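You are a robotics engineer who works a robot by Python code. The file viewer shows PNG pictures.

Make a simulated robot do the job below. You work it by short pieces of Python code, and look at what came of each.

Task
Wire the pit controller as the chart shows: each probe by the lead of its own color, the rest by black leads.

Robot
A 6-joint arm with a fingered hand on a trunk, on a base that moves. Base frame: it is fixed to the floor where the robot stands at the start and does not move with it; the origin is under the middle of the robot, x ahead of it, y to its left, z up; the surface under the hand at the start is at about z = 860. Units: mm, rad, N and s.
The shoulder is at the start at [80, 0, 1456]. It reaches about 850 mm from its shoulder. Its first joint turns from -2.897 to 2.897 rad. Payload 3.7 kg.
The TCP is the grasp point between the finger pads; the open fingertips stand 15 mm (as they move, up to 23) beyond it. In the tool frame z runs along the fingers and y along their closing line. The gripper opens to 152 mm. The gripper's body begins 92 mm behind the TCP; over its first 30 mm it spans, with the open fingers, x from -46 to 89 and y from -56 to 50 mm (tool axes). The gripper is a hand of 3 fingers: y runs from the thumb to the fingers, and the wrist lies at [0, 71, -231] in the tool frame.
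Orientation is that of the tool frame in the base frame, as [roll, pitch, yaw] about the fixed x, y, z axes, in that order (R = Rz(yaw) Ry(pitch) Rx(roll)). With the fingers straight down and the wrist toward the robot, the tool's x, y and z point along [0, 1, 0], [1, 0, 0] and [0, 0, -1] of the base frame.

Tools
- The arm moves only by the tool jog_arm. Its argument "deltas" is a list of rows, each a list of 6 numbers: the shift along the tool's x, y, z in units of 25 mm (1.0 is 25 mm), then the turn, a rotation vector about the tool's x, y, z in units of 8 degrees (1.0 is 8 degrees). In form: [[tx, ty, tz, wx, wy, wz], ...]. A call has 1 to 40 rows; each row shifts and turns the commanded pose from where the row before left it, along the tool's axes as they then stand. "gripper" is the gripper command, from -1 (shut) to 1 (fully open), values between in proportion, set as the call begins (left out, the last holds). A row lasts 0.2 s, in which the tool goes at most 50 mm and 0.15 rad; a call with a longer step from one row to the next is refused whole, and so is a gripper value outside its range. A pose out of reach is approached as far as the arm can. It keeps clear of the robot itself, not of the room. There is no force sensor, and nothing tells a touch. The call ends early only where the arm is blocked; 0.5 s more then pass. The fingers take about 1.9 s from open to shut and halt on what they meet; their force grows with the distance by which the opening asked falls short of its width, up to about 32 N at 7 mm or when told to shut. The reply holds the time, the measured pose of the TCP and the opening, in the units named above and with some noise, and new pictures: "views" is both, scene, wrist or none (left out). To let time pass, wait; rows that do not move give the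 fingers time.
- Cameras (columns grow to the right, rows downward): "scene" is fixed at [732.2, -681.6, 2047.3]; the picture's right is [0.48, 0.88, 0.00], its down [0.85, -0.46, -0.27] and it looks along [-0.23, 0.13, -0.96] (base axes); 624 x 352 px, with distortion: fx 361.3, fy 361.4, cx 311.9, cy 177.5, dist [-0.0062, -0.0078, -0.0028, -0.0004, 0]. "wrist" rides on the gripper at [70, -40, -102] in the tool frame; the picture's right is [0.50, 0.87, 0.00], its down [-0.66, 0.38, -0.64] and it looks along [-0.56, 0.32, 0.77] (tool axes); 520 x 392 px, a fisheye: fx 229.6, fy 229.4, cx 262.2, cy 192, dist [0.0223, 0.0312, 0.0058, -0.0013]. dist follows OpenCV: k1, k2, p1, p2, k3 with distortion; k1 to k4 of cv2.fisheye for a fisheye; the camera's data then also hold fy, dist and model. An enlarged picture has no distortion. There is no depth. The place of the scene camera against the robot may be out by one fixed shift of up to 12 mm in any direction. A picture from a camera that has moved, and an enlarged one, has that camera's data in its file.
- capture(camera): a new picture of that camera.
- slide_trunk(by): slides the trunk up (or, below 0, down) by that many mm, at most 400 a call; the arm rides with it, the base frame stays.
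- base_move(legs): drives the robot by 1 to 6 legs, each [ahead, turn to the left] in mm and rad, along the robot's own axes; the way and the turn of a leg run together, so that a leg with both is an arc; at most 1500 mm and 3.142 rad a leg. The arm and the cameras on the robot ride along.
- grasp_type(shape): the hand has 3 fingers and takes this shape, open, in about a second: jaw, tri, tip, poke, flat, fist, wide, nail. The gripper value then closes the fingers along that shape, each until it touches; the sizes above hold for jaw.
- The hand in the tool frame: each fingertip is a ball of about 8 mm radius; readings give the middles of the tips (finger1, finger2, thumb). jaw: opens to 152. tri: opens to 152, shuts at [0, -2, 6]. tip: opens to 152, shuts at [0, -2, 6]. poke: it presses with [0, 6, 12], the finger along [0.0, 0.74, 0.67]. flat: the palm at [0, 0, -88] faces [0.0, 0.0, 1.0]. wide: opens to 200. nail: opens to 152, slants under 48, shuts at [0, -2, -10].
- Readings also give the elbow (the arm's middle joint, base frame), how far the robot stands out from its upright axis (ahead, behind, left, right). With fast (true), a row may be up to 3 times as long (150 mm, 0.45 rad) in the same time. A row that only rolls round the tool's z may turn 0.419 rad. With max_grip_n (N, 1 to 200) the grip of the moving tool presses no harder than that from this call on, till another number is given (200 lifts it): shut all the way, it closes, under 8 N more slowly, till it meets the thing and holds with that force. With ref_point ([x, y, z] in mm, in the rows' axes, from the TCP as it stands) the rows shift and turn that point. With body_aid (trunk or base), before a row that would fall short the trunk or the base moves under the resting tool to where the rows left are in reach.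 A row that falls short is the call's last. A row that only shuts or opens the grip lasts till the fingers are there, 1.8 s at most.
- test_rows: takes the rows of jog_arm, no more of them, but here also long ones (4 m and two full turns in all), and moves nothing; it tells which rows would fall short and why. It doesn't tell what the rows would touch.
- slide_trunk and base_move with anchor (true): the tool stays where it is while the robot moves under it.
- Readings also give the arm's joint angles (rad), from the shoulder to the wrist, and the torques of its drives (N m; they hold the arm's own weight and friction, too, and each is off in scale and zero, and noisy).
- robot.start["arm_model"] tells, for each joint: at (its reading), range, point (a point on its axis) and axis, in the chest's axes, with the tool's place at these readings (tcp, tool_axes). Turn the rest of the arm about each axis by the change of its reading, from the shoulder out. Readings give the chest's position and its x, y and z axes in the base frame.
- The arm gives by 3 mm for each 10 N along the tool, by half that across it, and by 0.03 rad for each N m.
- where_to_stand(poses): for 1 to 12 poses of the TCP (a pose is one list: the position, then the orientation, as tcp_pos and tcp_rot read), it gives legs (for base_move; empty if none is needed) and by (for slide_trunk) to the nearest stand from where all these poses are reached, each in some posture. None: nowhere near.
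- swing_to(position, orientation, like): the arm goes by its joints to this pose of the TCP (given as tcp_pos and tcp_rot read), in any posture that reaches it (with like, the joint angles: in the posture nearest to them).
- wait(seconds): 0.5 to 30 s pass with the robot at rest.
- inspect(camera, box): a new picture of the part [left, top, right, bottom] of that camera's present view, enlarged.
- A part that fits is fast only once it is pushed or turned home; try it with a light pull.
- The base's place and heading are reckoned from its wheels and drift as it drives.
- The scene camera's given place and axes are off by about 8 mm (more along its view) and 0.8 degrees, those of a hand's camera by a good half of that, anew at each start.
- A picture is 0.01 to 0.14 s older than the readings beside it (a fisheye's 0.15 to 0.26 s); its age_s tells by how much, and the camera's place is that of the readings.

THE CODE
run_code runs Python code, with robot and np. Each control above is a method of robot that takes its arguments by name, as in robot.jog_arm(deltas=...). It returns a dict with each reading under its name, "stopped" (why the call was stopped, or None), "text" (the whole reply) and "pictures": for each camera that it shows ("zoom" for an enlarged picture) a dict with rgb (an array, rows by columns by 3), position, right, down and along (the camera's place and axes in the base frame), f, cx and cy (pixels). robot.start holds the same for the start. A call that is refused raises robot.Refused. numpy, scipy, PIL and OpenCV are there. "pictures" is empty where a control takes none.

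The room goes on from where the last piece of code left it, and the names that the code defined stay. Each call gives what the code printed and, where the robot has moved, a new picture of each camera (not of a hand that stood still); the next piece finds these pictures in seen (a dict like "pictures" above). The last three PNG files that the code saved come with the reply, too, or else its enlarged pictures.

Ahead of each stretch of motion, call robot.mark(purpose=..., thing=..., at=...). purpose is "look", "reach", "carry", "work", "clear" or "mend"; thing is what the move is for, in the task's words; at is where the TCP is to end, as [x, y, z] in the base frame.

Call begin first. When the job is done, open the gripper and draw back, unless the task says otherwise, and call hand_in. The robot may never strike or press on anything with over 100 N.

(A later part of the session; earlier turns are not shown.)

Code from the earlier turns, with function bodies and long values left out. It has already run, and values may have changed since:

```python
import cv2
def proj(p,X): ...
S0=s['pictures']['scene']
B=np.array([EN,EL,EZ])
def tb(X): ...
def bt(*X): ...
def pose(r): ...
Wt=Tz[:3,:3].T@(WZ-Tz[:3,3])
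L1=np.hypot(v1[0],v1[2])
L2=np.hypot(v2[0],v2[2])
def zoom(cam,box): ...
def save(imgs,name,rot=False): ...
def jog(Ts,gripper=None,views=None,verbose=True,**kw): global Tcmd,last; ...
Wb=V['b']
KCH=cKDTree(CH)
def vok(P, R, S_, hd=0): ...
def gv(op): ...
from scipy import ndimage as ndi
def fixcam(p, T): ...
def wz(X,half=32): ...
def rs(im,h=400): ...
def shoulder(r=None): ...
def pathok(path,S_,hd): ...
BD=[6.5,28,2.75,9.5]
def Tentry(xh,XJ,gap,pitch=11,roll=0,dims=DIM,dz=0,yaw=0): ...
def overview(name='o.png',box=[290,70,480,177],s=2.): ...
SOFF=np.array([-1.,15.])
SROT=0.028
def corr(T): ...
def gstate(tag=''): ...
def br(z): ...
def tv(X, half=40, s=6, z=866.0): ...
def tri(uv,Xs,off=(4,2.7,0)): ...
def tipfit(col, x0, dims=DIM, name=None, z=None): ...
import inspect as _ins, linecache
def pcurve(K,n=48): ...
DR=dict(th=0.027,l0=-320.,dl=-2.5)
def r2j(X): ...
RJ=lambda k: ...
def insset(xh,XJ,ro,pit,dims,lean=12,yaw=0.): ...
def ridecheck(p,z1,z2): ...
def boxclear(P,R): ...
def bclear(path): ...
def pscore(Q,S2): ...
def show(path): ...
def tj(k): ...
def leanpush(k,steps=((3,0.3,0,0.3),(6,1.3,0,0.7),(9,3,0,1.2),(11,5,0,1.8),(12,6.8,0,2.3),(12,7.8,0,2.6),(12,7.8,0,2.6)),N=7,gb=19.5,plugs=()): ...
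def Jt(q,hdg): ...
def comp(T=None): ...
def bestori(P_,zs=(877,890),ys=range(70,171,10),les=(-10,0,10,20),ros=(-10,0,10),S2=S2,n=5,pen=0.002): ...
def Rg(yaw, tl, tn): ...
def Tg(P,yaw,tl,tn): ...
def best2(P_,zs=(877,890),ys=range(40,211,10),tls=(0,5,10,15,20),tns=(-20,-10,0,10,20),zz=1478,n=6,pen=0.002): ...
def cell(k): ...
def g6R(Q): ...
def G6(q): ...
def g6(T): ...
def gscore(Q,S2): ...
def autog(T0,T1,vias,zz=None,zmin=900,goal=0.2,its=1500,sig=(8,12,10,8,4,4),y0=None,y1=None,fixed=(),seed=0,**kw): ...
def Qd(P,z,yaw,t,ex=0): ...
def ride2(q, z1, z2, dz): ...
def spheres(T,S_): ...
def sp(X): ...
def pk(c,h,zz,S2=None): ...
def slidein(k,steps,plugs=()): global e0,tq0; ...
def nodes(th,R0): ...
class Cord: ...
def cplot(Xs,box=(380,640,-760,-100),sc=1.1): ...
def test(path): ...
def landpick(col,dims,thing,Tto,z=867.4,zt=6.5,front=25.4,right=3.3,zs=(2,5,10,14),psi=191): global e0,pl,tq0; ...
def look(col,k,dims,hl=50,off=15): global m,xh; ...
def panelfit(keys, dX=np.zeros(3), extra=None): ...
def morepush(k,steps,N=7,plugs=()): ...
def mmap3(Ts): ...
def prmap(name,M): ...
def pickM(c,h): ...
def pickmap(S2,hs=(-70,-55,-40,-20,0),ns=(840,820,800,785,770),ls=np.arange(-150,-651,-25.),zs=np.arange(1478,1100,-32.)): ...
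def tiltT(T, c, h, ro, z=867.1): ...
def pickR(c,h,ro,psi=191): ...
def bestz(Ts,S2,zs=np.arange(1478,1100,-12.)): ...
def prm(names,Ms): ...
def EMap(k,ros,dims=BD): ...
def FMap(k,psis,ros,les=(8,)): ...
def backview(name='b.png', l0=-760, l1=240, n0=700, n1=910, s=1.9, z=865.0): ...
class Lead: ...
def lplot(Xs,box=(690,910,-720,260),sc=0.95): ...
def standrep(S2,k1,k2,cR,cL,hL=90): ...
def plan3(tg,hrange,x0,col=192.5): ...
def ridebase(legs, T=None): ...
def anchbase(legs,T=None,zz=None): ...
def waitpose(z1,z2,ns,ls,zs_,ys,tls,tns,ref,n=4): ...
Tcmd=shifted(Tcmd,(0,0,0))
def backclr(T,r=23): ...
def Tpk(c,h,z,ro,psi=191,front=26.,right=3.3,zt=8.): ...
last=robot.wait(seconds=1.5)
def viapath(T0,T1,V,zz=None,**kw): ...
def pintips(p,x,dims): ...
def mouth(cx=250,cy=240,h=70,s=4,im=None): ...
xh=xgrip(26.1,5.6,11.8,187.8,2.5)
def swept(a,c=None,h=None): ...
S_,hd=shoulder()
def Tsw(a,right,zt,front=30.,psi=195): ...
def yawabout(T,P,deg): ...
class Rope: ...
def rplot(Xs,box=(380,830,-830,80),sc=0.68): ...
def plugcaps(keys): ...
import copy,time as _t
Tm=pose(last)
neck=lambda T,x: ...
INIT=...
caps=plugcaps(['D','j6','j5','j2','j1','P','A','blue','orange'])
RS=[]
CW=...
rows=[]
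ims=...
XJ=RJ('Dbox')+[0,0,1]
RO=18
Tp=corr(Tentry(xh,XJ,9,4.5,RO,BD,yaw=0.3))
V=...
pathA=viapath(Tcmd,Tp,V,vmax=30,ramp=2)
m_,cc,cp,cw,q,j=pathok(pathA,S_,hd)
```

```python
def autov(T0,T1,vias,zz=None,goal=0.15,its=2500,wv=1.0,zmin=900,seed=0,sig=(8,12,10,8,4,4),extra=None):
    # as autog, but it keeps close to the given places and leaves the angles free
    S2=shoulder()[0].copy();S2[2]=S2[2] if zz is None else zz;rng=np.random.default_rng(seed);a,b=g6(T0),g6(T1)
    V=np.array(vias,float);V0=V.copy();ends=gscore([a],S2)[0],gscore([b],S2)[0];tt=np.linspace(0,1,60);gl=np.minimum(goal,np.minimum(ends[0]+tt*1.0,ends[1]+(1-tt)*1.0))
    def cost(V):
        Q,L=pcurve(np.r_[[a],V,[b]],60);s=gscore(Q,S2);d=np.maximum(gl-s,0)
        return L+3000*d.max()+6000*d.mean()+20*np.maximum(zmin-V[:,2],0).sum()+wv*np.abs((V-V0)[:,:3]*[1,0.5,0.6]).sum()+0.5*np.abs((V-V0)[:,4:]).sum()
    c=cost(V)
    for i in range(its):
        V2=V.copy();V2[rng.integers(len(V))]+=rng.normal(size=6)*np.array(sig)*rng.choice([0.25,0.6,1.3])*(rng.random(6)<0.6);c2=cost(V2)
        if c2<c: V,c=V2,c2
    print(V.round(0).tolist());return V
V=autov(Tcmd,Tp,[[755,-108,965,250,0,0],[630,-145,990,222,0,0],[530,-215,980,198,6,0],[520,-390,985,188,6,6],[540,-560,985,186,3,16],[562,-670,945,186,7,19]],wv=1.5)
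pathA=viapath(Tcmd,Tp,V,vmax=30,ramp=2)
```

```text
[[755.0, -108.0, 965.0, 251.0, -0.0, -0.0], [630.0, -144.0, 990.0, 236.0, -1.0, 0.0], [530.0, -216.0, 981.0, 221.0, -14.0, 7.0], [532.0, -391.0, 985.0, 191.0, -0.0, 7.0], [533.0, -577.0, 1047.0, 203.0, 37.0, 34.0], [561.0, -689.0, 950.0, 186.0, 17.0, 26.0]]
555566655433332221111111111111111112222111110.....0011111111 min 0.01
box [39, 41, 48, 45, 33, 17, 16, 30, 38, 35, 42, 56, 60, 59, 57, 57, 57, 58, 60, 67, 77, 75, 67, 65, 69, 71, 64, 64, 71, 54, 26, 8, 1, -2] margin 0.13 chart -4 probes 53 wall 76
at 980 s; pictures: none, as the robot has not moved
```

```python
print(KCH.data.min(0),KCH.data.max(0),L1,L2);K_=KCH.data;print([(int(z_),K_[np.abs(K_[:,2]-z_)<8][:,:2].min(0).round(0).tolist(),K_[np.abs(K_[:,2]-z_)<8][:,:2].max(0).round(0).tolist()) for z_ in(880,950,1020,1080,K_[:,2].max()-5) if (np.abs(K_[:,2]-z_)<8).any()])
def bestori(P,ys=(170,186,200),tls=(-10,-5,0,5,10,20),ros=(0,6,12,18,24,30)):
    Q=np.array([[*P,y,t,r_] for y in ys for t in tls for r_ in ros],float);R=B@g6R(Q);m_,cc,cp,cw,q=vok(Q[:,:3],R,S_,hd);s=np.minimum.reduce([np.maximum(m_,-.5),(cc+4)/60,cp/30,(boxclear(Q[:,:3],R)+6)/60+0.05]);i=s.argmax();return s[i],Q[i,3:]
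ls_=np.arange(-380,-701,-40.)
for z_ in(940,980,1020,1060):
    print('z',z_,ls_.tolist())
    for n_ in(580,560,540,520):
        print('  ',n_,' | '.join('%5.2f %3d %3d %2d'%((lambda s,o:(s,*o))(*bestori((n_,l_,z_)))) for l_ in ls_))
```

```text
[ 239.2 -801.3  860. ] [ 416.9 -352.9 1135. ] 343.157348227357 264.0428984678563
[(880, [247.0, -788.0], [395.0, -354.0]), (950, [285.0, -792.0], [315.0, -357.0]), (1020, [322.0, -795.0], [353.0, -361.0]), (1080, [353.0, -798.0], [383.0, -364.0]), (1130, [383.0, -801.0], [414.0, -367.0])]
z 940 [-380.0, -420.0, -460.0, -500.0, -540.0, -580.0, -620.0, -660.0, -700.0]
   580  0.17 170  -5  0 |  0.19 170 -10  0 |  0.20 170 -10  0 |  0.21 170 -10  0 |  0.16 186 -10  0 |  0.18 170   0 30 |  0.18 170   0 30 |  0.22 170 -10  0 |  0.22 170 -10  0
   560  0.35 200 -10 24 |  0.37 186 -10 12 |  0.42 186 -10  6 |  0.41 170 -10  0 |  0.17 170 -10  0 |  0.33 170 -10 30 |  0.49 170   0 30 |  0.53 170  -5 18 |  0.53 170  -5  6
   540  0.33 200 -10 24 |  0.35 186 -10 12 |  0.38 170 -10  0 |  0.37 170 -10  0 |  0.14 170 -10  0 |  0.26 170 -10 30 |  0.45 170 -10 24 |  0.51 170 -10 18 |  0.54 170 -10  6
   520  0.28 186 -10 18 |  0.31 170  -5 12 |  0.35 170 -10  6 |  0.26 170 -10  0 |  0.07 170 -10  0 |  0.04 170 -10 30 |  0.41 170 -10 30 |  0.43 170  -5 24 |  0.50 170 -10 12
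z 980 [-380.0, -420.0, -460.0, -500.0, -540.0, -580.0, -620.0, -660.0, -700.0]
   580  0.34 200  -5 12 |  0.38 200  -5 12 |  0.41 186  -5  0 |  0.43 186 -10  0 |  0.21 186  -5  0 |  0.20 170   0 30 |  0.35 170  10 30 |  0.53 170  20 30 |  0.58 170  -5  6
   560  0.32 200   0 24 |  0.36 200 -10  6 |  0.39 186  -5  6 |  0.40 186 -10  0 |  0.22 186 -10  0 |  0.30 170 -10 30 |  0.41 170  -5 30 |  0.52 170 -10 12 |  0.57 170 -10  6
   540  0.29 200 -10 12 |  0.31 200 -10  6 |  0.36 186  -5  6 |  0.38 186 -10  0 |  0.22 170 -10  0 |  0.24 170 -10 30 |  0.40 170 -10 24 |  0.44 170 -10 18 |  0.49 170 -10  6
   520  0.26 200  -5 24 |  0.30 186   0 18 |  0.36 186 -10  6 |  0.36 170 -10  0 |  0.12 170 -10  0 |  0.04 170 -10 30 |  0.36 170 -10 30 |  0.40 170  10 30 |  0.44 170 -10 12
z 1020 [-380.0, -420.0, -460.0, -500.0, -540.0, -580.0, -620.0, -660.0, -700.0]
   580  0.30 200  10 24 |  0.34 200  -5  0 |  0.36 186   0  0 |  0.43 186   5  0 |  0.18 186   0  0 |  0.25 186  -5 30 |  0.32 170  -5 18 |  0.47 170 -10  6 |  0.58 170 -10  0
   560  0.26 200  10 24 |  0.31 186  20 24 |  0.35 186   0  0 |  0.42 186   0  0 |  0.18 186  -5  0 |  0.19 186 -10 30 |  0.30 170 -10 18 |  0.43 170 -10 12 |  0.49 170 -10  6
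   540  0.23 200  10 24 |  0.29 200 -10  0 |  0.33 186  -5  0 |  0.38 186  -5  0 |  0.24 186  20  0 |  0.15 170 -10 30 |  0.27 170 -10 24 |  0.39 170  -5 18 |  0.45 170  20 24
   520  0.22 200   5 24 |  0.25 186  20 24 |  0.30 186  -5  0 |  0.35 186  -5  0 |  0.21 170 -10  0 |  0.12 186  20  0 |  0.26 170 -10 24 |  0.36 170   0 24 |  0.41 170  20 30
z 1060 [-380.0, -420.0, -460.0, -500.0, -540.0, -580.0, -620.0, -660.0, -700.0]
   580  0.21 200  20 30 |  0.24 200  20 24 |  0.28 200  20 18 |  0.32 186   5  0 |  0.26 186  20  0 |  0.17 186 -10 18 |  0.27 170 -10  6 |  0.41 170 -10  0 |  0.50 170  -5  0
   560  0.18 200  20 30 |  0.21 200  20 24 |  0.26 200  20 24 |  0.29 186  10  6 |  0.31 186  20  0 |  0.12 186  -5 24 |  0.22 170 -10 12 |  0.35 170 -10  6 |  0.45 170 -10  0
   540  0.15 200  20 30 |  0.18 200  20 24 |  0.23 200  20 24 |  0.28 186   0  0 |  0.28 186  20  0 |  0.12 186  20  0 |  0.19 170 -10 12 |  0.30 170  -5 12 |  0.41 170 -10  0
   520  0.13 200  20 30 |  0.16 200  20 24 |  0.21 200  20 24 |  0.25 186  -5  0 |  0.27 186  10  0 |  0.09 186  10  0 |  0.17 170 -10 18 |  0.30 170 -10 12 |  0.36 170   5 18
at 980 s; pictures: none, as the robot has not moved
```

```python
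from scipy.sparse import coo_matrix
from scipy.sparse.csgraph import dijkstra
def gridpath(axes,qa,qb,S2=None,wts=(1,1,1,2,3,3),slack=0.015):
    S2=S_ if S2 is None else S2;G=np.stack(np.meshgrid(*axes,indexing='ij'),-1);sh=G.shape[:-1];Q=G.reshape(-1,6).astype(float);s=np.empty(len(Q))
    for i in range(0,len(Q),20000):
        q_=Q[i:i+20000];R=B@g6R(q_);m_,cc,cp,cw,q=vok(q_[:,:3],R,S2,hd);s[i:i+20000]=np.minimum.reduce([np.maximum(m_,-.5),(cc+4)/60,cp/30,cw/40,(boxclear(q_[:,:3],R)+6)/60+0.05])
    S6=s.reshape(sh);near=lambda q:tuple(int(np.abs(np.array(a)-v).argmin()) for a,v in zip(axes,q));ia,ib=near(qa),near(qb);th=min(S6[ia],S6[ib])
    while th>-0.2:
        lab,_=ndi.label(S6>=th)
        if lab[ia]==lab[ib]: break
        th-=0.01
    print('ends',S6[ia].round(2),S6[ib].round(2),'bottleneck %.2f'%th);ok=S6>=th-slack;idx=np.arange(s.size).reshape(sh);I=[];J=[];W=[]
    for d in range(6):
        a=[slice(None)]*6;b=[slice(None)]*6;a[d]=slice(0,-1);b[d]=slice(1,None);k=ok[tuple(a)]&ok[tuple(b)];i_,j_=idx[tuple(a)][k],idx[tuple(b)][k]
        I.append(i_);J.append(j_);W.append(np.abs(Q[i_,d]-Q[j_,d])*wts[d]*(1+3*np.maximum(th+0.12-s[i_],0)))
    M=coo_matrix((np.concatenate(W),(np.concatenate(I),np.concatenate(J))),shape=(s.size,s.size));D,pr=dijkstra(M,directed=False,indices=idx[ia],return_predecessors=True)
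    p=[idx[ib]]
    while p[-1]!=idx[ia]: p.append(pr[p[-1]])
    p=p[::-1];return Q[p],s[p]
axes=[np.arange(530,611,16),np.arange(-460,-701,-15),np.arange(945,1110,20),[170,178,186],np.arange(-15,26,5),np.arange(-6,31,6)]
Qp,sp=gridpath(axes,[530,-460,985,186,0,0],[562,-690,945,186,5,18])
for q_,v in zip(Qp,sp): print(q_.astype(int).tolist(),round(v,2))
```

```text
ends 0.25 0.21 bottleneck 0.21
[530, -460, 985, 186, 0, 0] 0.25
[530, -460, 985, 186, -5, 0] 0.29
[530, -460, 985, 186, -10, 0] 0.34
[530, -475, 985, 186, -10, 0] 0.36
[530, -490, 985, 186, -10, 0] 0.39
[530, -505, 985, 186, -10, 0] 0.32
[530, -505, 985, 186, -15, 0] 0.36
[546, -505, 985, 186, -15, 0] 0.39
[562, -505, 985, 186, -15, 0] 0.38
[578, -505, 985, 186, -15, 0] 0.3
[578, -505, 985, 186, -15, -6] 0.43
[578, -505, 1005, 186, -15, -6] 0.38
[578, -505, 1025, 186, -15, -6] 0.33
[594, -505, 1025, 186, -15, -6] 0.32
[594, -505, 1045, 186, -15, -6] 0.27
[594, -520, 1045, 186, -15, -6] 0.23
[594, -520, 1045, 178, -15, -6] 0.25
[594, -535, 1045, 178, -15, -6] 0.22
[594, -535, 1045, 170, -15, -6] 0.23
[594, -550, 1045, 170, -15, -6] 0.22
[594, -550, 1045, 170, -15, 0] 0.21
[594, -565, 1045, 170, -15, 0] 0.24
[594, -580, 1045, 170, -15, 0] 0.27
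[594, -595, 1045, 170, -15, 0] 0.26
[594, -610, 1045, 170, -15, 0] 0.3
[594, -625, 1045, 170, -15, 0] 0.29
[578, -625, 1045, 170, -15, 0] 0.34
[578, -640, 1045, 170, -15, 0] 0.39
[578, -655, 1045, 170, -15, 0] 0.43
[578, -670, 1045, 170, -15, 0] 0.46
[578, -685, 1045, 170, -15, 0] 0.5
[578, -685, 1045, 170, -10, 0] 0.5
[578, -685, 1045, 170, -5, 0] 0.42
[578, -685, 1045, 170, -5, 6] 0.47
[578, -685, 1045, 170, 0, 6] 0.47
[578, -685, 1045, 170, 0, 12] 0.44
[578, -685, 1045, 170, 5, 12] 0.45
[562, -685, 1045, 170, 5, 12] 0.41
[562, -685, 1045, 170, 5, 18] 0.41
[562, -685, 1045, 178, 5, 18] 0.33
[562, -685, 1025, 178, 5, 18] 0.33
[562, -685, 1005, 178, 5, 18] 0.34
[562, -685, 985, 178, 5, 18] 0.35
[562, -685, 965, 178, 5, 18] 0.36
[562, -685, 945, 178, 5, 18] 0.37
[562, -685, 945, 186, 5, 18] 0.21
at 980 s; pictures: none, as the robot has not moved
```

```python
V=autov(Tcmd,Tp,[[755,-108,965,250,0,0],[630,-145,990,228,-2,0],[530,-220,985,210,-10,5],[525,-390,990,190,-6,3],[572,-505,1015,182,-14,-3],[592,-575,1035,173,-14,2],[578,-655,1005,176,-4,12],[563,-686,942,184,5,18]],wv=1.0,goal=0.18,its=3000)
pathA=viapath(Tcmd,Tp,V,vmax=32,ramp=2)
m_,cc,cp,cw,q,j=pathok(pathA,S_,hd);print(m_.round(2).tolist(),cc.round(0).tolist(),q[:,1].round(2).tolist(),j)
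W=[neck(T,xh) for T in pathA];save([np.hstack([rplot(copy.deepcopy(R0).run(W,dsw=6)) for R0 in RS])],'a.png')
test(pathA)
```

```text
[[755.0, -108.0, 962.0, 252.0, 0.0, 0.0], [630.0, -151.0, 990.0, 237.0, -4.0, 2.0], [544.0, -228.0, 985.0, 223.0, -14.0, 9.0], [525.0, -390.0, 990.0, 199.0, -15.0, 3.0], [572.0, -505.0, 1019.0, 178.0, -22.0, -0.0], [591.0, -577.0, 1039.0, 176.0, -16.0, 3.0], [578.0, -654.0, 1005.0, 181.0, -4.0, 12.0], [563.0, -686.0, 942.0, 186.0, 4.0, 18.0]]
555555665544332222221111111112222222222112211222222222222221 min 0.11
box [39, 42, 48, 41, 29, 18, 24, 38, 36, 36, 45, 53, 57, 60, 62, 64, 65, 62, 57, 55, 35, 9, 5, 7, 6, 11, 27, 22, 15, 4, -2] margin 0.18 chart 7 probes 32 wall 76
[0.58, 0.58, 0.58, 0.61, 0.54, 0.45, 0.37, 0.31, 0.26, 0.22, 0.2, 0.19, 0.18, 0.19, 0.2, 0.23, 0.26, 0.25, 0.22, 0.2, 0.21, 0.23, 0.26, 0.3, 0.38, 0.37, 0.31, 0.26, 0.21, 0.21, 0.21] [126.0, 122.0, 116.0, 108.0, 97.0, 89.0, 81.0, 75.0, 72.0, 73.0, 80.0, 89.0, 87.0, 81.0, 74.0, 65.0, 55.0, 46.0, 40.0, 23.0, 13.0, 8.0, 9.0, 11.0, 12.0, 13.0, 15.0, 19.0, 24.0, 33.0, 39.0] [0.28, 0.27, 0.25, 0.21, 0.15, 0.08, 0.02, -0.04, -0.11, -0.16, -0.21, -0.23, -0.24, -0.23, -0.22, -0.19, -0.15, -0.08, 0.03, 0.13, 0.22, 0.29, 0.36, 0.42, 0.46, 0.5, 0.54, 0.58, 0.61, 0.64, 0.67] 0.17884679091226285
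every row is in reach | fingertips at the last pose, as now bent (base frame): [[254.0, -853.0, 908.0], [271.0, -858.0, 911.0], [257.0, -874.0, 902.0]]
at 980 s; pictures: scene, wrist, a.png
```

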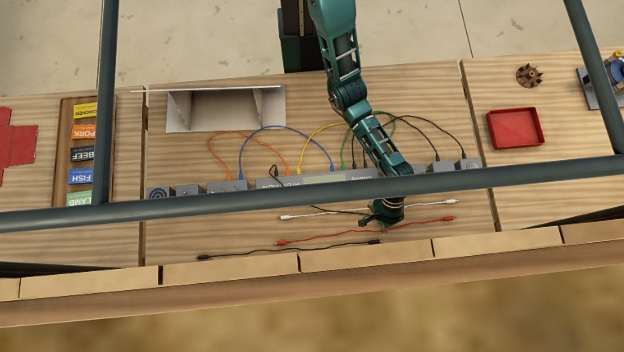

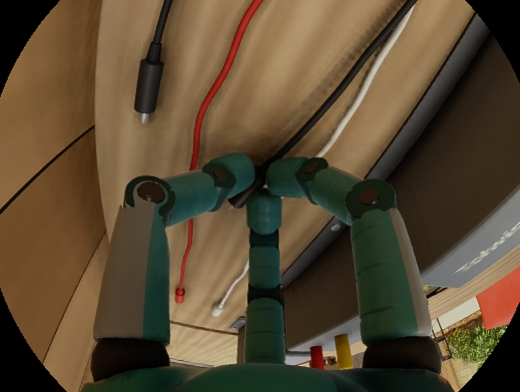

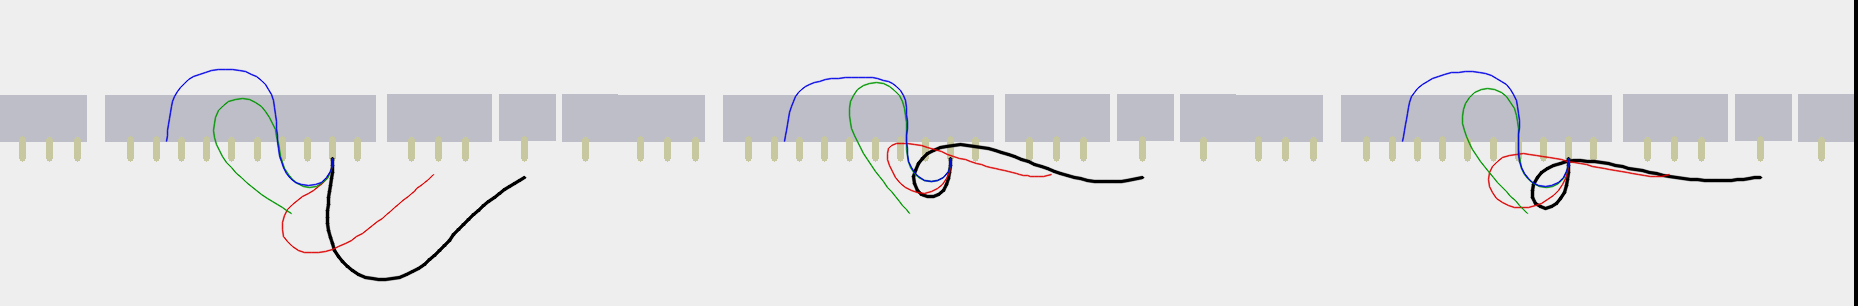

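```python
Tmid=G6([492,-430,975,186,-10,6]);print(gscore([g6(Tmid)],S_))
V=autov(Tcmd,Tmid,[[755,-108,962,252,0,0],[630,-135,985,240,-4,2],[520,-185,975,228,-14,9],[485,-300,970,208,-15,8]],wv=2.0,goal=0.15,its=2500)
pathA=viapath(Tcmd,Tmid,V,vmax=30,ramp=2)
m_,cc,cp,cw,q,j=pathok(pathA,S_,hd);print(m_.round(2).tolist(),cc.round(0).tolist(),q[:,1].round(2).tolist(),j)
W=[neck(T,xh) for T in pathA]+[(520,-480,975),(560,-510,1012),(580,-577,1030),(568,-654,995),(552,-686,932),(577,-690,901)];save([np.hstack([rplot(copy.deepcopy(R0).run(W,dsw=6)) for R0 in RS])],'a.png')
test(pathA)
```

```text
[0.2]
[[755.0, -108.0, 962.0, 253.0, 0.0, 0.0], [630.0, -135.0, 985.0, 239.0, -5.0, 2.0], [520.0, -225.0, 975.0, 221.0, -17.0, 9.0], [502.0, -302.0, 970.0, 208.0, -20.0, 9.0]]
555555555666554333333322222221111111111111111111111112222222 min 0.15
box [39, 41, 48, 42, 27, 13, 12, 28, 31, 30, 41, 55, 68, 75, 80, 83, 86, 88, 89, 90, 90] margin 0.15 chart 27 probes 49 wall 75
[0.58, 0.57, 0.57, 0.6, 0.55, 0.47, 0.39, 0.32, 0.26, 0.22, 0.19, 0.17, 0.16, 0.15, 0.16, 0.17, 0.19, 0.2, 0.22, 0.23, 0.24] [126.0, 122.0, 117.0, 109.0, 100.0, 92.0, 84.0, 78.0, 73.0, 71.0, 74.0, 82.0, 91.0, 89.0, 82.0, 72.0, 61.0, 50.0, 39.0, 32.0, 28.0] [0.28, 0.27, 0.25, 0.21, 0.15, 0.1, 0.04, -0.02, -0.08, -0.14, -0.19, -0.23, -0.26, -0.27, -0.26, -0.25, -0.23, -0.22, -0.2, -0.19, -0.18] 0.1358567757775322
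every row is in reach | fingertips at the last pose, as now bent (base frame): [[273.0, -580.0, 974.0], [290.0, -585.0, 971.0], [275.0, -602.0, 968.0]]
at 980 s; pictures: scene, wrist, a.png
```

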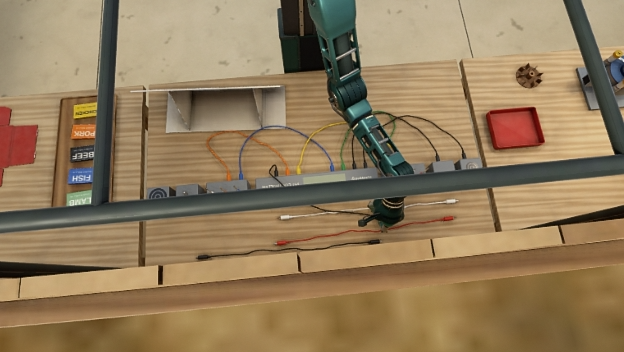

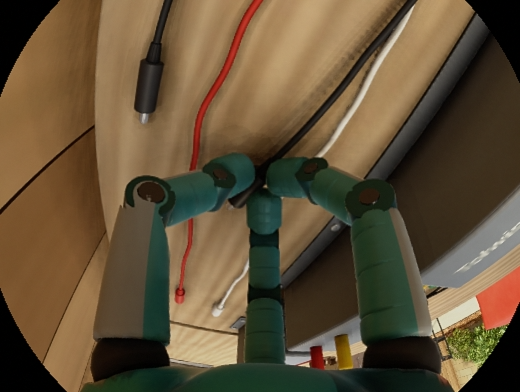

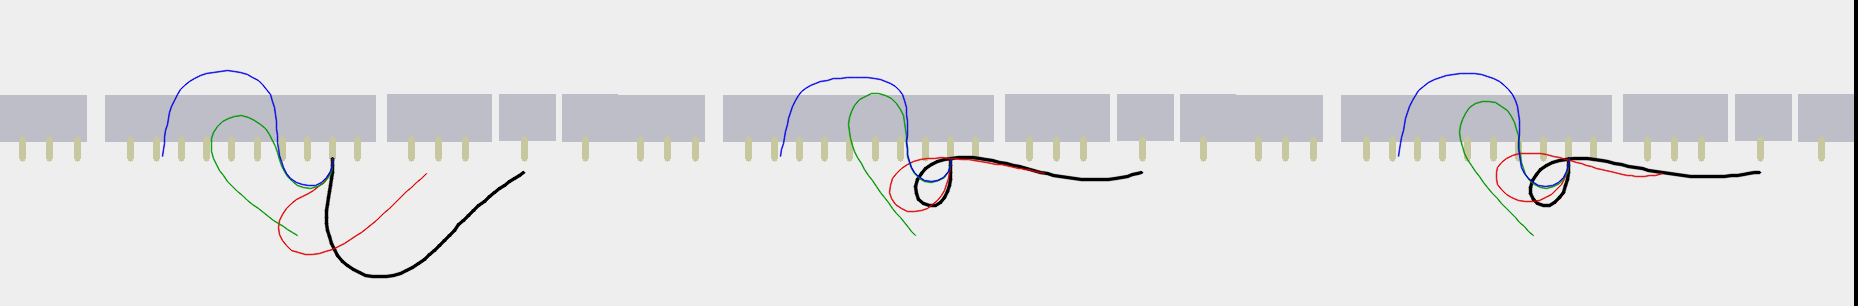

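```python
jog(pathA,gripper=gv(7.5),max_grip_n=7);gstate()
xh=tipfit('black',xh,BD,name='a.png')
overview('o.png',box=[175,105,485,280],s=2.6)
```

```text
stopped None | tcp(t) [ 490.2 -428.1  974.2] err(t) [-1.8  1.9 -0.8] roterr deg [-0.3  0.1  0.2] open 18.6 t 984.7
 open 18.6 tips [[8.6, 4.8, 2.1], [-9.3, 4.8, 3.0], [0.2, -14.7, 5.3]] d23 21.8 z 974.2 err -0.8
front 25.3 right 5.7 z 10.7 psi 186.6 el 3.3 (17, 0.24) tip [-33.9  -9.7  11.3]
at 985 s; pictures: scene, wrist, a.png, o.png
```

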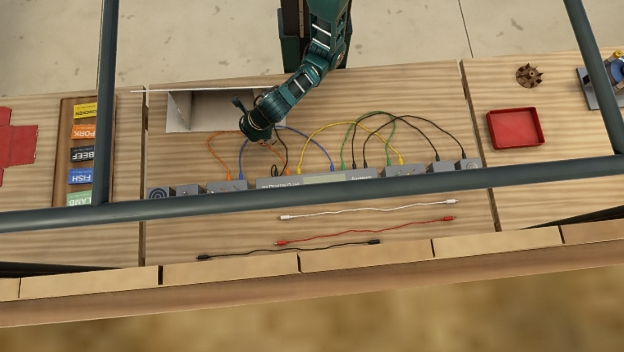

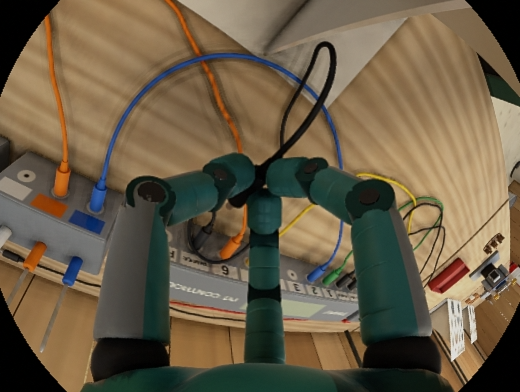

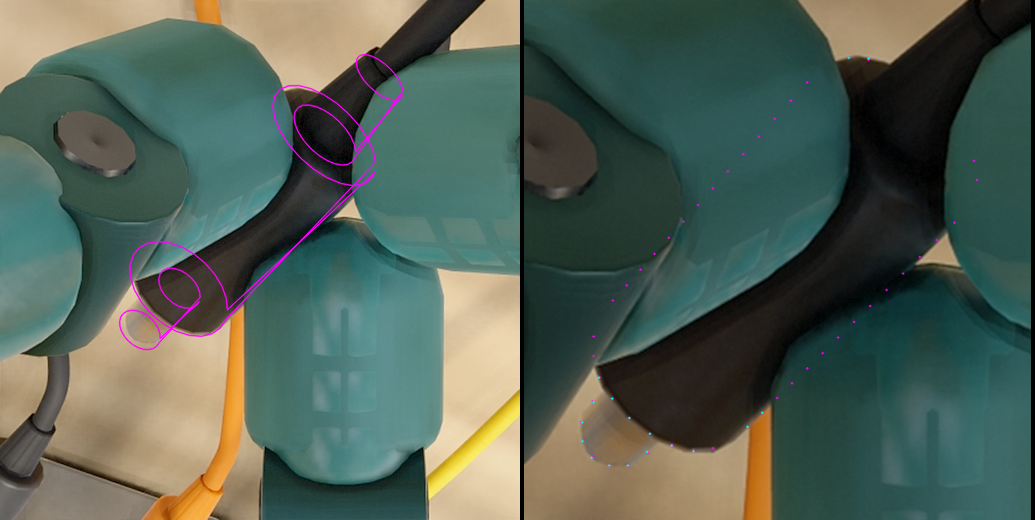

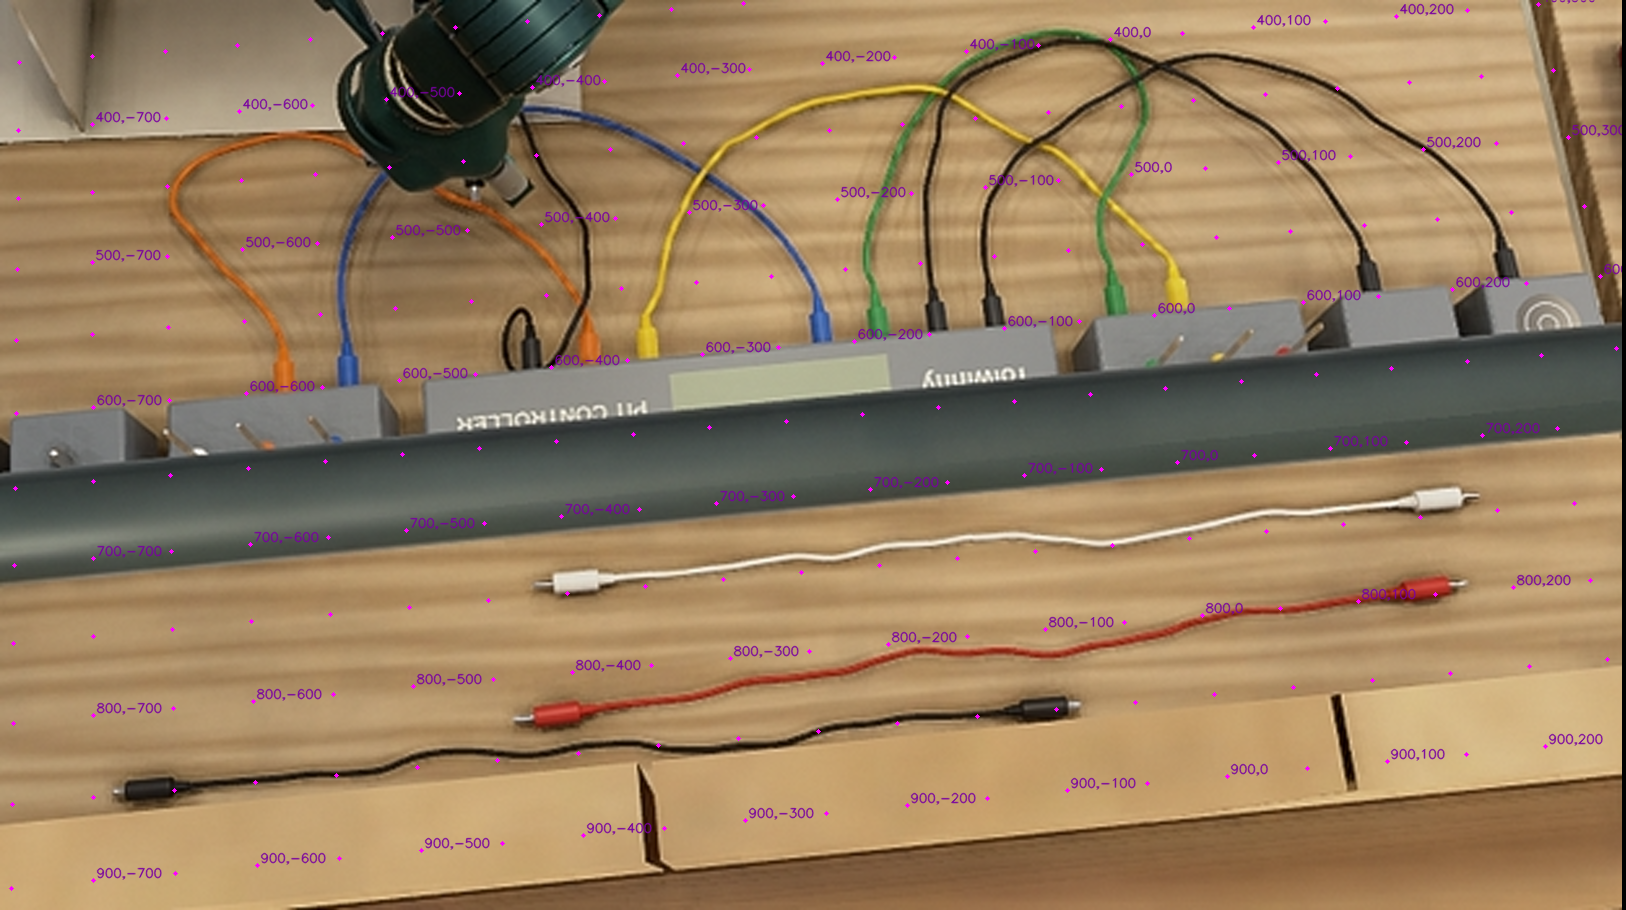

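```python
save([br(wz([600,-410,900],60)),rs(tv((590,-410),55,5,z=900),520),br(zoom('wrist',[230,20,390,180]))],'a.png')
```

```text
at 985 s; pictures: a.png
```

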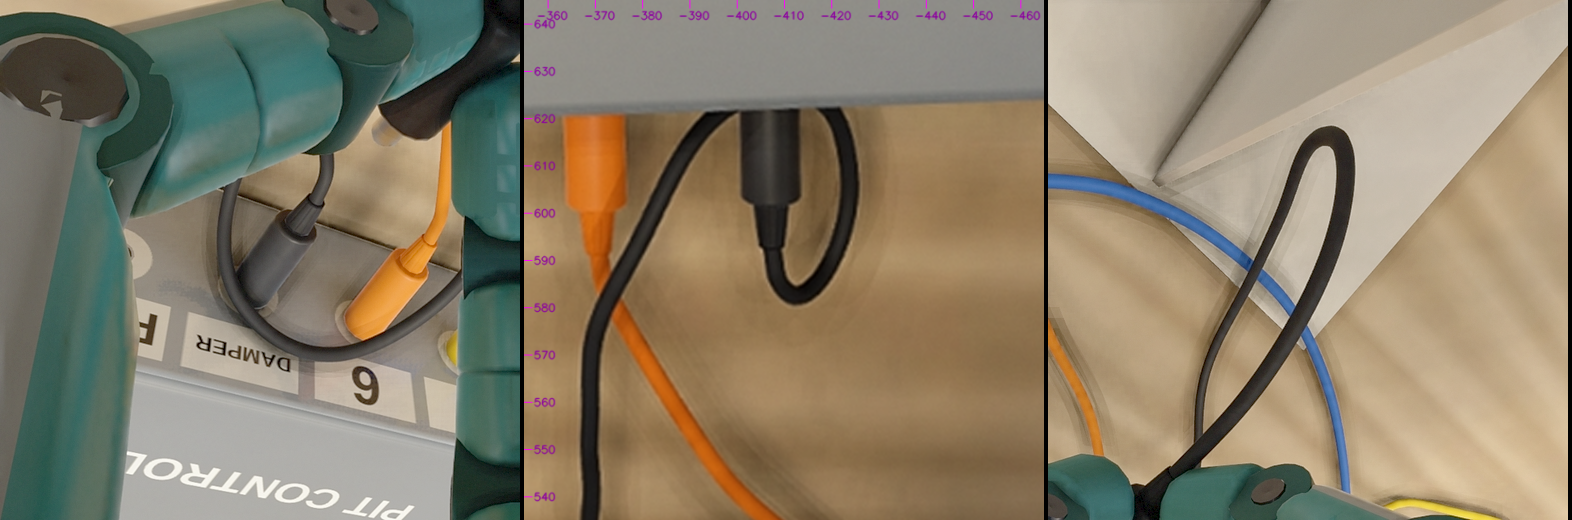

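```python
RO=18;Tp=corr(Tentry(xh,XJ,10,4.5,RO,BD,yaw=0.3));Tp=Tentry(xh,XJ,10,4.5,RO,BD,yaw=0.3)
V=autov(Tcmd,Tp,[[545,-510,1000,178,-20,0],[588,-577,1036,174,-16,3],[578,-654,1005,180,-4,12],[563,-686,942,186,4,18]],wv=0.7,goal=0.19,its=2500)
pathA=viapath(Tcmd,Tp,V,vmax=26,ramp=2)
m_,cc,cp,cw,q,j=pathok(pathA,S_,hd);print(m_.round(2).tolist(),cc.round(0).tolist(),q[:,1].round(2).tolist(),j)
test(pathA)
```

```text
[[553.0, -504.0, 1010.0, 177.0, -24.0, -3.0], [588.0, -555.0, 1037.0, 174.0, -19.0, 2.0], [577.0, -650.0, 1001.0, 179.0, -5.0, 12.0], [564.0, -685.0, 942.0, 184.0, 4.0, 17.0]]
222332222222222222221112212222111112222222222233333222222221 min 0.13
box [87, 80, 70, 63, 41, 18, 4, 7, 4, 6, 4, 16, 28, 17, 13, 4, -1] margin 0.21 chart 7 probes 34 wall 183
[0.26, 0.31, 0.27, 0.25, 0.24, 0.24, 0.23, 0.25, 0.3, 0.37, 0.4, 0.36, 0.33, 0.29, 0.25, 0.22, 0.21] [30.0, 33.0, 36.0, 29.0, 16.0, 10.0, 9.0, 10.0, 9.0, 10.0, 12.0, 14.0, 17.0, 22.0, 26.0, 33.0, 37.0] [-0.16, -0.1, -0.0, 0.08, 0.16, 0.24, 0.31, 0.37, 0.41, 0.45, 0.48, 0.52, 0.55, 0.59, 0.62, 0.64, 0.66] 0.14759653159023234
every row is in reach | fingertips at the last pose, as now bent (base frame): [[253.0, -851.0, 907.0], [270.0, -857.0, 910.0], [256.0, -872.0, 900.0]]
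at 985 s; pictures: scene, wrist
```

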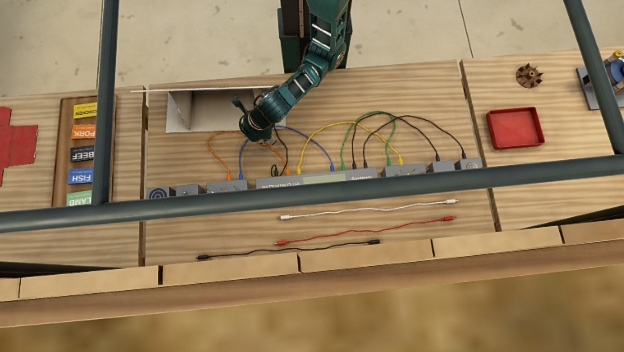

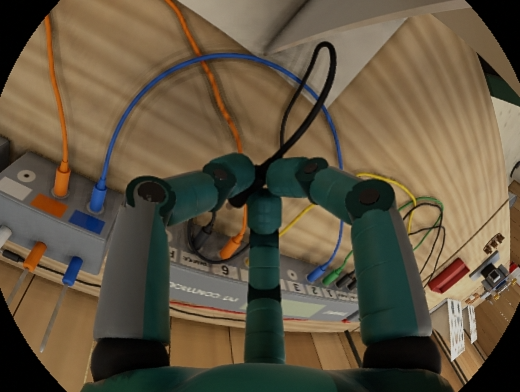

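```python
z=zoom('scene',[110,0,380,152]);s_=2.6;im=cv2.resize(z['rgb'],None,fx=s_,fy=s_,interpolation=cv2.INTER_CUBIC)
K_=KCH.data;top=K_[K_[:,2]>1128]
def s2(P): P=np.array(P,float).reshape(-1,3).copy();P[:,0]-=SOFF[0]-SROT*P[:,1];P[:,1]-=SOFF[1]+SROT*(P[:,0]-500);return P
for u,v in proj(z,bt(s2(K_[::1])))*s_:
    if 0<u<im.shape[1] and 0<v<im.shape[0]: cv2.circle(im,(int(u),int(v)),1,(255,0,255),-1)
E=tb(np.array(last['elbow']));print(E,tb(S0['position']))
Tm=pose(last);Ww=tb(Tm[:3,3]+Tm[:3,:3]@Wt)
for P,r in[(E,64),(Ww,52)]+[(E+(Ww-E)*t,44) for t in(.4,.7)]+[(S_+(E-S_)*t,52) for t in(.55,.85)]:
    c=proj(z,bt(s2(P)))[0]*s_;c2=proj(z,bt(s2(P+[0,r,0])))[0]*s_;cv2.circle(im,(int(c[0]),int(c[1])),int(np.linalg.norm(c2-c)),(0,255,0),1,cv2.LINE_AA)
save([im],'a.png')
```

```text
[ 325.2 -223.1 1136.6] [ 941.8 -337.1 2047.3]
at 985 s; pictures: a.png
```

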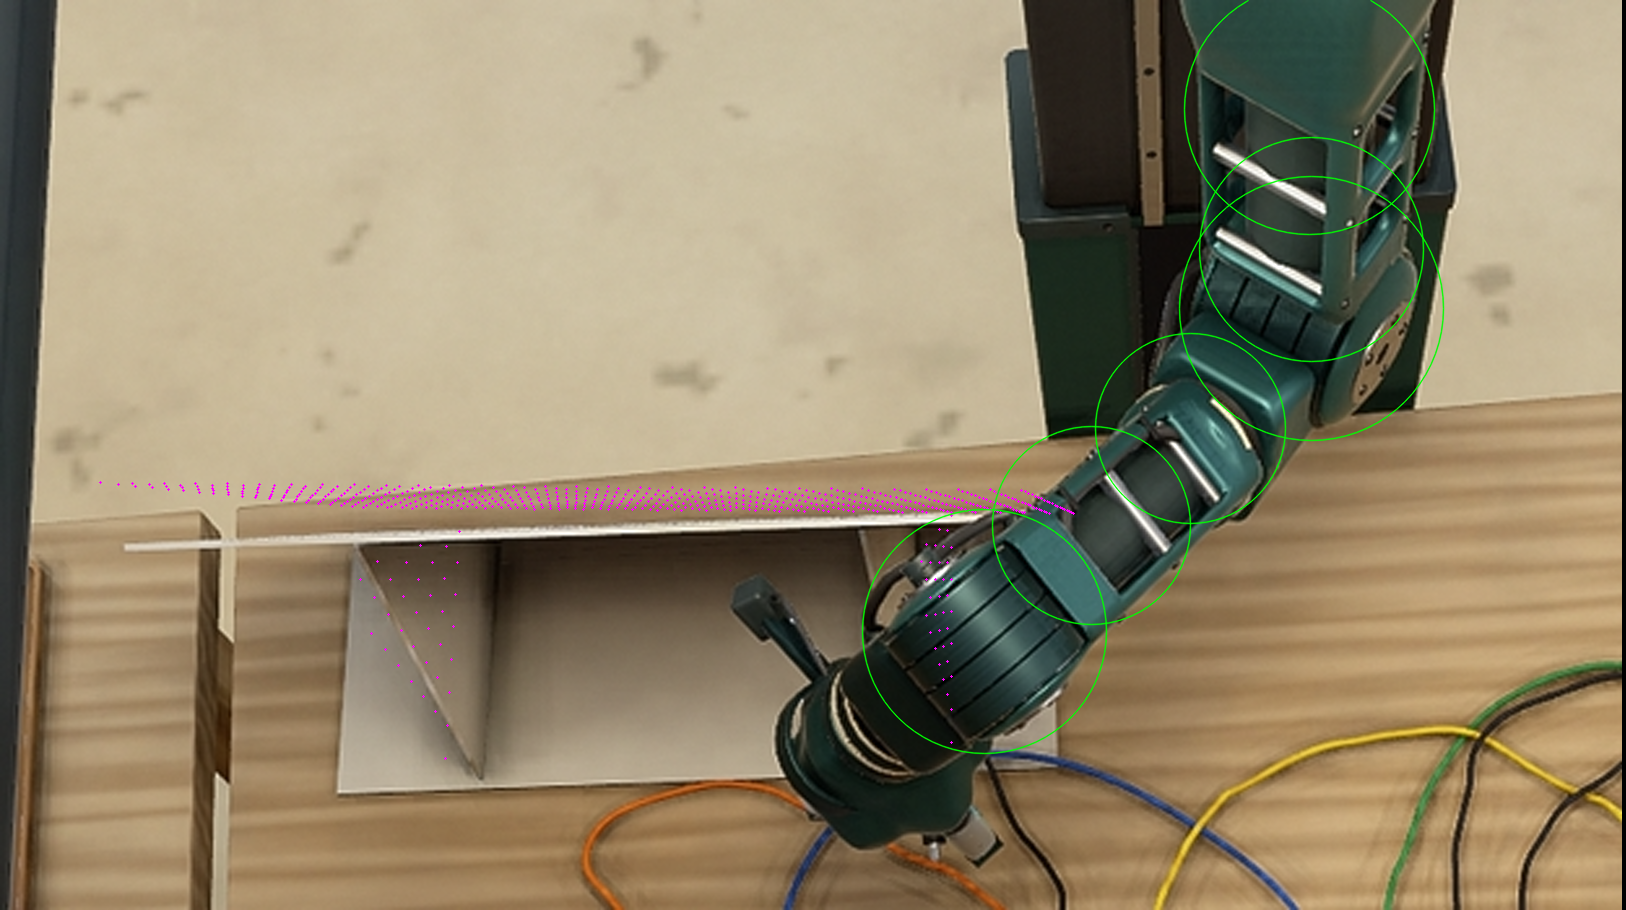

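```python
try: print({k:(v['rgb'].shape,tb(v['position']).round(0).tolist()) for k,v in V.items()})
except Exception as e: print('V',type(V),e)
cands={}
for k,v in list(globals().items()):
    if isinstance(v,dict) and 'rgb' in v and 'position' in v: cands[k]=v
    elif isinstance(v,dict):
        for k2,v2 in list(v.items()):
            if isinstance(v2,dict) and 'rgb' in v2 and 'position' in v2: cands['%s.%s'%(k,k2)]=v2
for k,v in cands.items(): print(k,v['rgb'].shape,tb(np.array(v['position'])).round(0),tb(np.array(v['along'])).round(2),round(v['f']))
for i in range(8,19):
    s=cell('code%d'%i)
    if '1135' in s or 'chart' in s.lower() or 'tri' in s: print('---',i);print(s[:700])
```

```text
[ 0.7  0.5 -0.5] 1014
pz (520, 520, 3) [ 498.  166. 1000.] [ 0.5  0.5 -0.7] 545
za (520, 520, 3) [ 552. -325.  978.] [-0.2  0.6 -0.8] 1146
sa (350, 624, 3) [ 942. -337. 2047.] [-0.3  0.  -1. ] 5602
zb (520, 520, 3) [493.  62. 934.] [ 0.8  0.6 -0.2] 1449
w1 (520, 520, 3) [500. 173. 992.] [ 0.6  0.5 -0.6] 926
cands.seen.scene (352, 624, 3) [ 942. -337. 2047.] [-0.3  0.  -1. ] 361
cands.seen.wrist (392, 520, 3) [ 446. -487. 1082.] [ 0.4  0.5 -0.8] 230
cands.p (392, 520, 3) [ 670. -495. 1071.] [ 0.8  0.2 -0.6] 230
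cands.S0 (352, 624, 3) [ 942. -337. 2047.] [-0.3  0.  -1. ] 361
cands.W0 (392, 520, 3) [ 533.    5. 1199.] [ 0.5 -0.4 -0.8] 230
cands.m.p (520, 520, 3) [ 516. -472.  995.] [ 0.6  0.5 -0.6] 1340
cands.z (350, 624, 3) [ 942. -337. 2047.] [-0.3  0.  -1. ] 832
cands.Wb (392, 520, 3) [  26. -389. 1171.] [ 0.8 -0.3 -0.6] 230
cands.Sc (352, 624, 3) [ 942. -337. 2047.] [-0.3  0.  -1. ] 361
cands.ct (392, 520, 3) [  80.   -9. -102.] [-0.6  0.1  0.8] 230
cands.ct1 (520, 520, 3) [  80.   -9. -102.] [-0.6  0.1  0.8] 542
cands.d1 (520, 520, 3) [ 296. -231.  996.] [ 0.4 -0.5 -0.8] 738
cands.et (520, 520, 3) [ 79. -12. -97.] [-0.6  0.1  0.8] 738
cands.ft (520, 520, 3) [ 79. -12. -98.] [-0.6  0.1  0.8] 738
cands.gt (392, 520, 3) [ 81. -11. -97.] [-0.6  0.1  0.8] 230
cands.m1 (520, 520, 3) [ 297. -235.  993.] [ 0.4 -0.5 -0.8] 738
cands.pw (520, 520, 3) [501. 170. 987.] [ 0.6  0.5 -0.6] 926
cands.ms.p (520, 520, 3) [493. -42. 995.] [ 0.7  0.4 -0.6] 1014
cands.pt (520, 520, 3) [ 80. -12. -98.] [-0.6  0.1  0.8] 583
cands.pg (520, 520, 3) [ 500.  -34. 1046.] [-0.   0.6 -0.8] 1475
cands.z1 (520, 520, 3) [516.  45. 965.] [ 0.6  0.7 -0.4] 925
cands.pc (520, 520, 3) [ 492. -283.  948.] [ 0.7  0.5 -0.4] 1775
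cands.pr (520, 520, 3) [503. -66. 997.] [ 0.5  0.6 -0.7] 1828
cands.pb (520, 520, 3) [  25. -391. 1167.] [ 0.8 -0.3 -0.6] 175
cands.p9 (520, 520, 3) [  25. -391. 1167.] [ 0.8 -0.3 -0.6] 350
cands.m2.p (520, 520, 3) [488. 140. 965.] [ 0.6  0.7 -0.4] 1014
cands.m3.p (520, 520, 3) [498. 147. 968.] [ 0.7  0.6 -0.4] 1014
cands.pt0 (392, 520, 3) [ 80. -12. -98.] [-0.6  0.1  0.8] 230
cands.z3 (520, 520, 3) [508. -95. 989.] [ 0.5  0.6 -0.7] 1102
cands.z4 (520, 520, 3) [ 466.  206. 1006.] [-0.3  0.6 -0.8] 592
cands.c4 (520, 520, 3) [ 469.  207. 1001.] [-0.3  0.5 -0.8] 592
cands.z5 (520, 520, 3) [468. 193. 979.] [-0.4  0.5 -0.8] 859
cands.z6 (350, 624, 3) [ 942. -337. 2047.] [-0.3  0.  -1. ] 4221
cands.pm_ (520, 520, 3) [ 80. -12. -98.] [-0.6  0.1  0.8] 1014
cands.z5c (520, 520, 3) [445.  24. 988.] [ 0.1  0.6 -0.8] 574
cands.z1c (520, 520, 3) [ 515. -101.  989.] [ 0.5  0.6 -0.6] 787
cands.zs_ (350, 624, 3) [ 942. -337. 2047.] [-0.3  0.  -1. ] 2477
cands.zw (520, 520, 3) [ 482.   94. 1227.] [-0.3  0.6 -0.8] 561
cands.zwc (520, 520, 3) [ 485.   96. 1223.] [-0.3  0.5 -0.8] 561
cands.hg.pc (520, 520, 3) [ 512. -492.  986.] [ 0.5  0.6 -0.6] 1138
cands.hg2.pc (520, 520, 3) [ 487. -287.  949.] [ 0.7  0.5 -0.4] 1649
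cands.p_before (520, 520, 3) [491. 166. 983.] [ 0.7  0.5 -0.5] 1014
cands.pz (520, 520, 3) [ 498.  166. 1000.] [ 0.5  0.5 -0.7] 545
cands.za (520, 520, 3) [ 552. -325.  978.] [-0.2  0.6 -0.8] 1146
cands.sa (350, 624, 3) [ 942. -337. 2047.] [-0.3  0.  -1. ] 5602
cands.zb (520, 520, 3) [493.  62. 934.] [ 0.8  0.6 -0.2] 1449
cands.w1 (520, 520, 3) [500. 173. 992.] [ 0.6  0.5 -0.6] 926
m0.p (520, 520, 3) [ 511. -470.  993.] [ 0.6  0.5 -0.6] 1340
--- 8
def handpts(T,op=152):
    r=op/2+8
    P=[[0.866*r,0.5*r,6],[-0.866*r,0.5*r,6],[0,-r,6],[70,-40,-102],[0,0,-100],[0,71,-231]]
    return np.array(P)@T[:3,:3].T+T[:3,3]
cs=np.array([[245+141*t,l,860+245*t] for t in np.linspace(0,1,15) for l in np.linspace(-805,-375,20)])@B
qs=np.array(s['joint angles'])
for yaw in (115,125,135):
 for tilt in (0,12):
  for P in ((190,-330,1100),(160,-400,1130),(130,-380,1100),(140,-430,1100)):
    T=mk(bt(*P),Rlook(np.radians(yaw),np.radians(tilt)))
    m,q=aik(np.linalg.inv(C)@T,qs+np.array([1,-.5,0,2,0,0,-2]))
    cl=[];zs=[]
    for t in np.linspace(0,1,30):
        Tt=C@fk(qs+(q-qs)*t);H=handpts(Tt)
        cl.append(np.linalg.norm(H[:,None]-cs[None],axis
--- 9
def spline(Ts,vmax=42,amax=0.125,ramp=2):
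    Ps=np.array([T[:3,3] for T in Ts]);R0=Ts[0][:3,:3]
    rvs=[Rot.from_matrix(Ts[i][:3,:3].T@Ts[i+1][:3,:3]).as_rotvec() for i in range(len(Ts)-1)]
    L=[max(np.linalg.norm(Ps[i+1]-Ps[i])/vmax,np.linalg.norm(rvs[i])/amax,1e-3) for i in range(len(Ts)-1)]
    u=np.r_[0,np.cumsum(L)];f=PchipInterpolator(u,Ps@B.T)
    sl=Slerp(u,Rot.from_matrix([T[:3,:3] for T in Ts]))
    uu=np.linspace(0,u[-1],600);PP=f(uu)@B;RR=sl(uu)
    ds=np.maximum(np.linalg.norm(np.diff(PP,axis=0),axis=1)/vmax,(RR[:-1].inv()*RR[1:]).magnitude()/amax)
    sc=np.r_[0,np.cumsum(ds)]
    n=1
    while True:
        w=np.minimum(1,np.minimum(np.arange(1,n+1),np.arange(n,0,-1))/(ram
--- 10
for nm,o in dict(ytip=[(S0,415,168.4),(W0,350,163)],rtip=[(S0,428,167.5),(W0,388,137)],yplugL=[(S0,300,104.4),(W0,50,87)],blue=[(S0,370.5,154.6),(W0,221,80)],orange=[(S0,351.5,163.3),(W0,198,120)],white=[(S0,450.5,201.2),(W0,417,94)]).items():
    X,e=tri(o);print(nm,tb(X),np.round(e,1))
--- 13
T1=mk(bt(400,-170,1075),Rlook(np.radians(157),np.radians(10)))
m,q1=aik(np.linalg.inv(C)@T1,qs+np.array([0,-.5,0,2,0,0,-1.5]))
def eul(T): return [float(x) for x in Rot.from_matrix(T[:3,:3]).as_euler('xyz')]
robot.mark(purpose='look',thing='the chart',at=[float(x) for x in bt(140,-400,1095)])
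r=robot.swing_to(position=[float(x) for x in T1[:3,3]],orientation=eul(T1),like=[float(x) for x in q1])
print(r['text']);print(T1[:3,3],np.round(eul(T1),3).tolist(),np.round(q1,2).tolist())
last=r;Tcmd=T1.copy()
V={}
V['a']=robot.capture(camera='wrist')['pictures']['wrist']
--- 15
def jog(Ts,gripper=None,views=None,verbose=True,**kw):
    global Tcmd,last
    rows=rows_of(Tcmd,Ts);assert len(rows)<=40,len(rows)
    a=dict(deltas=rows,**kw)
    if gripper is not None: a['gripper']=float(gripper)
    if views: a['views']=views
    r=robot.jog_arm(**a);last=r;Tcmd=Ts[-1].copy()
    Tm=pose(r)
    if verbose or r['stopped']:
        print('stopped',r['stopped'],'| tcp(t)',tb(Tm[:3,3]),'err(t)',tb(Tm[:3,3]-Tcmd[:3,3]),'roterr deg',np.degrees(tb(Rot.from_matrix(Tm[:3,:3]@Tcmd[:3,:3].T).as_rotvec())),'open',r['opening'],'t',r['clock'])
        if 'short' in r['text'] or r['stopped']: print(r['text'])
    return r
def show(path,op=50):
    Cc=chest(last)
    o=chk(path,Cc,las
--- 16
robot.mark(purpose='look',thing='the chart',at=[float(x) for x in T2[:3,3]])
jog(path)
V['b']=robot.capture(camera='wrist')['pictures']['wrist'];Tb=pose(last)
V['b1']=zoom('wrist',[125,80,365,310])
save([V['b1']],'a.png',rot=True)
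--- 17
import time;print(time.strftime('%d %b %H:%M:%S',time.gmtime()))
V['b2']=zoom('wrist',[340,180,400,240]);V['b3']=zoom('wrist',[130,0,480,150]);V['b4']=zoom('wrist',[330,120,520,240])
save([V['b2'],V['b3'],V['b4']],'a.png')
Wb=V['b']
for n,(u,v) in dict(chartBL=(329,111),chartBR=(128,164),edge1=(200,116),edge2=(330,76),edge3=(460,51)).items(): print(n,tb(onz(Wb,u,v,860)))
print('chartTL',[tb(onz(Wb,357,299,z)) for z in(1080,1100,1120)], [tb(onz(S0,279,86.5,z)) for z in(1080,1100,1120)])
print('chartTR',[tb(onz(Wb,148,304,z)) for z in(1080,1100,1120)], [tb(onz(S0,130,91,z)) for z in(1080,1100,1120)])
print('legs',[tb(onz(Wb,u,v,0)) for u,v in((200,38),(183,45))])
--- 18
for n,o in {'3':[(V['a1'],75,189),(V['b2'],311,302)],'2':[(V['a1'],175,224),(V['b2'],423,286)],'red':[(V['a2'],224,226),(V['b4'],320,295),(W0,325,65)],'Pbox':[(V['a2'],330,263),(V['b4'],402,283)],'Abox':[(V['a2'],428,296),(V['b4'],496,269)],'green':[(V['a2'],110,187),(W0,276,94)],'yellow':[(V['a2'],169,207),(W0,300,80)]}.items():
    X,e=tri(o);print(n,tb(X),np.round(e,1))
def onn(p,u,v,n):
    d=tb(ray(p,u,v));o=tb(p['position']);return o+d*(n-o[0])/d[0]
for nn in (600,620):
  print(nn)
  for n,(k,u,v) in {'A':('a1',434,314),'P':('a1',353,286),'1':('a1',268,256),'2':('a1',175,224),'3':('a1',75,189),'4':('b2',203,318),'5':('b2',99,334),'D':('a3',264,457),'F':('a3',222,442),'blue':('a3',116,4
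at 985 s; pictures: none, as the robot has not moved
```

```python
cur=robot.capture(camera='scene')['pictures']['scene']
crop=lambda p:cv2.resize(p['rgb'][60:145,115:300],None,fx=5,fy=5,interpolation=cv2.INTER_CUBIC)
save([np.vstack([crop(S0),crop(cur)]),cv2.resize(Wb['rgb'][::-1,::-1],None,fx=2,fy=2,interpolation=cv2.INTER_CUBIC)],'a.png')
for nm,o in dict(TL=[(S0,279,86.5),(Wb,357,299)],TR=[(S0,130,91),(Wb,148,304)]).items():
    X,e=tri(o);print(nm,tb(X),np.round(e,1))
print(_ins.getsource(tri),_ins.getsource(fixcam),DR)
```

```text
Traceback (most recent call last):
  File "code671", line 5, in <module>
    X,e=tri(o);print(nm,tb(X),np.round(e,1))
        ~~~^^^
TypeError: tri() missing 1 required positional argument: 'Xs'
at 985 s; pictures: a.png
```

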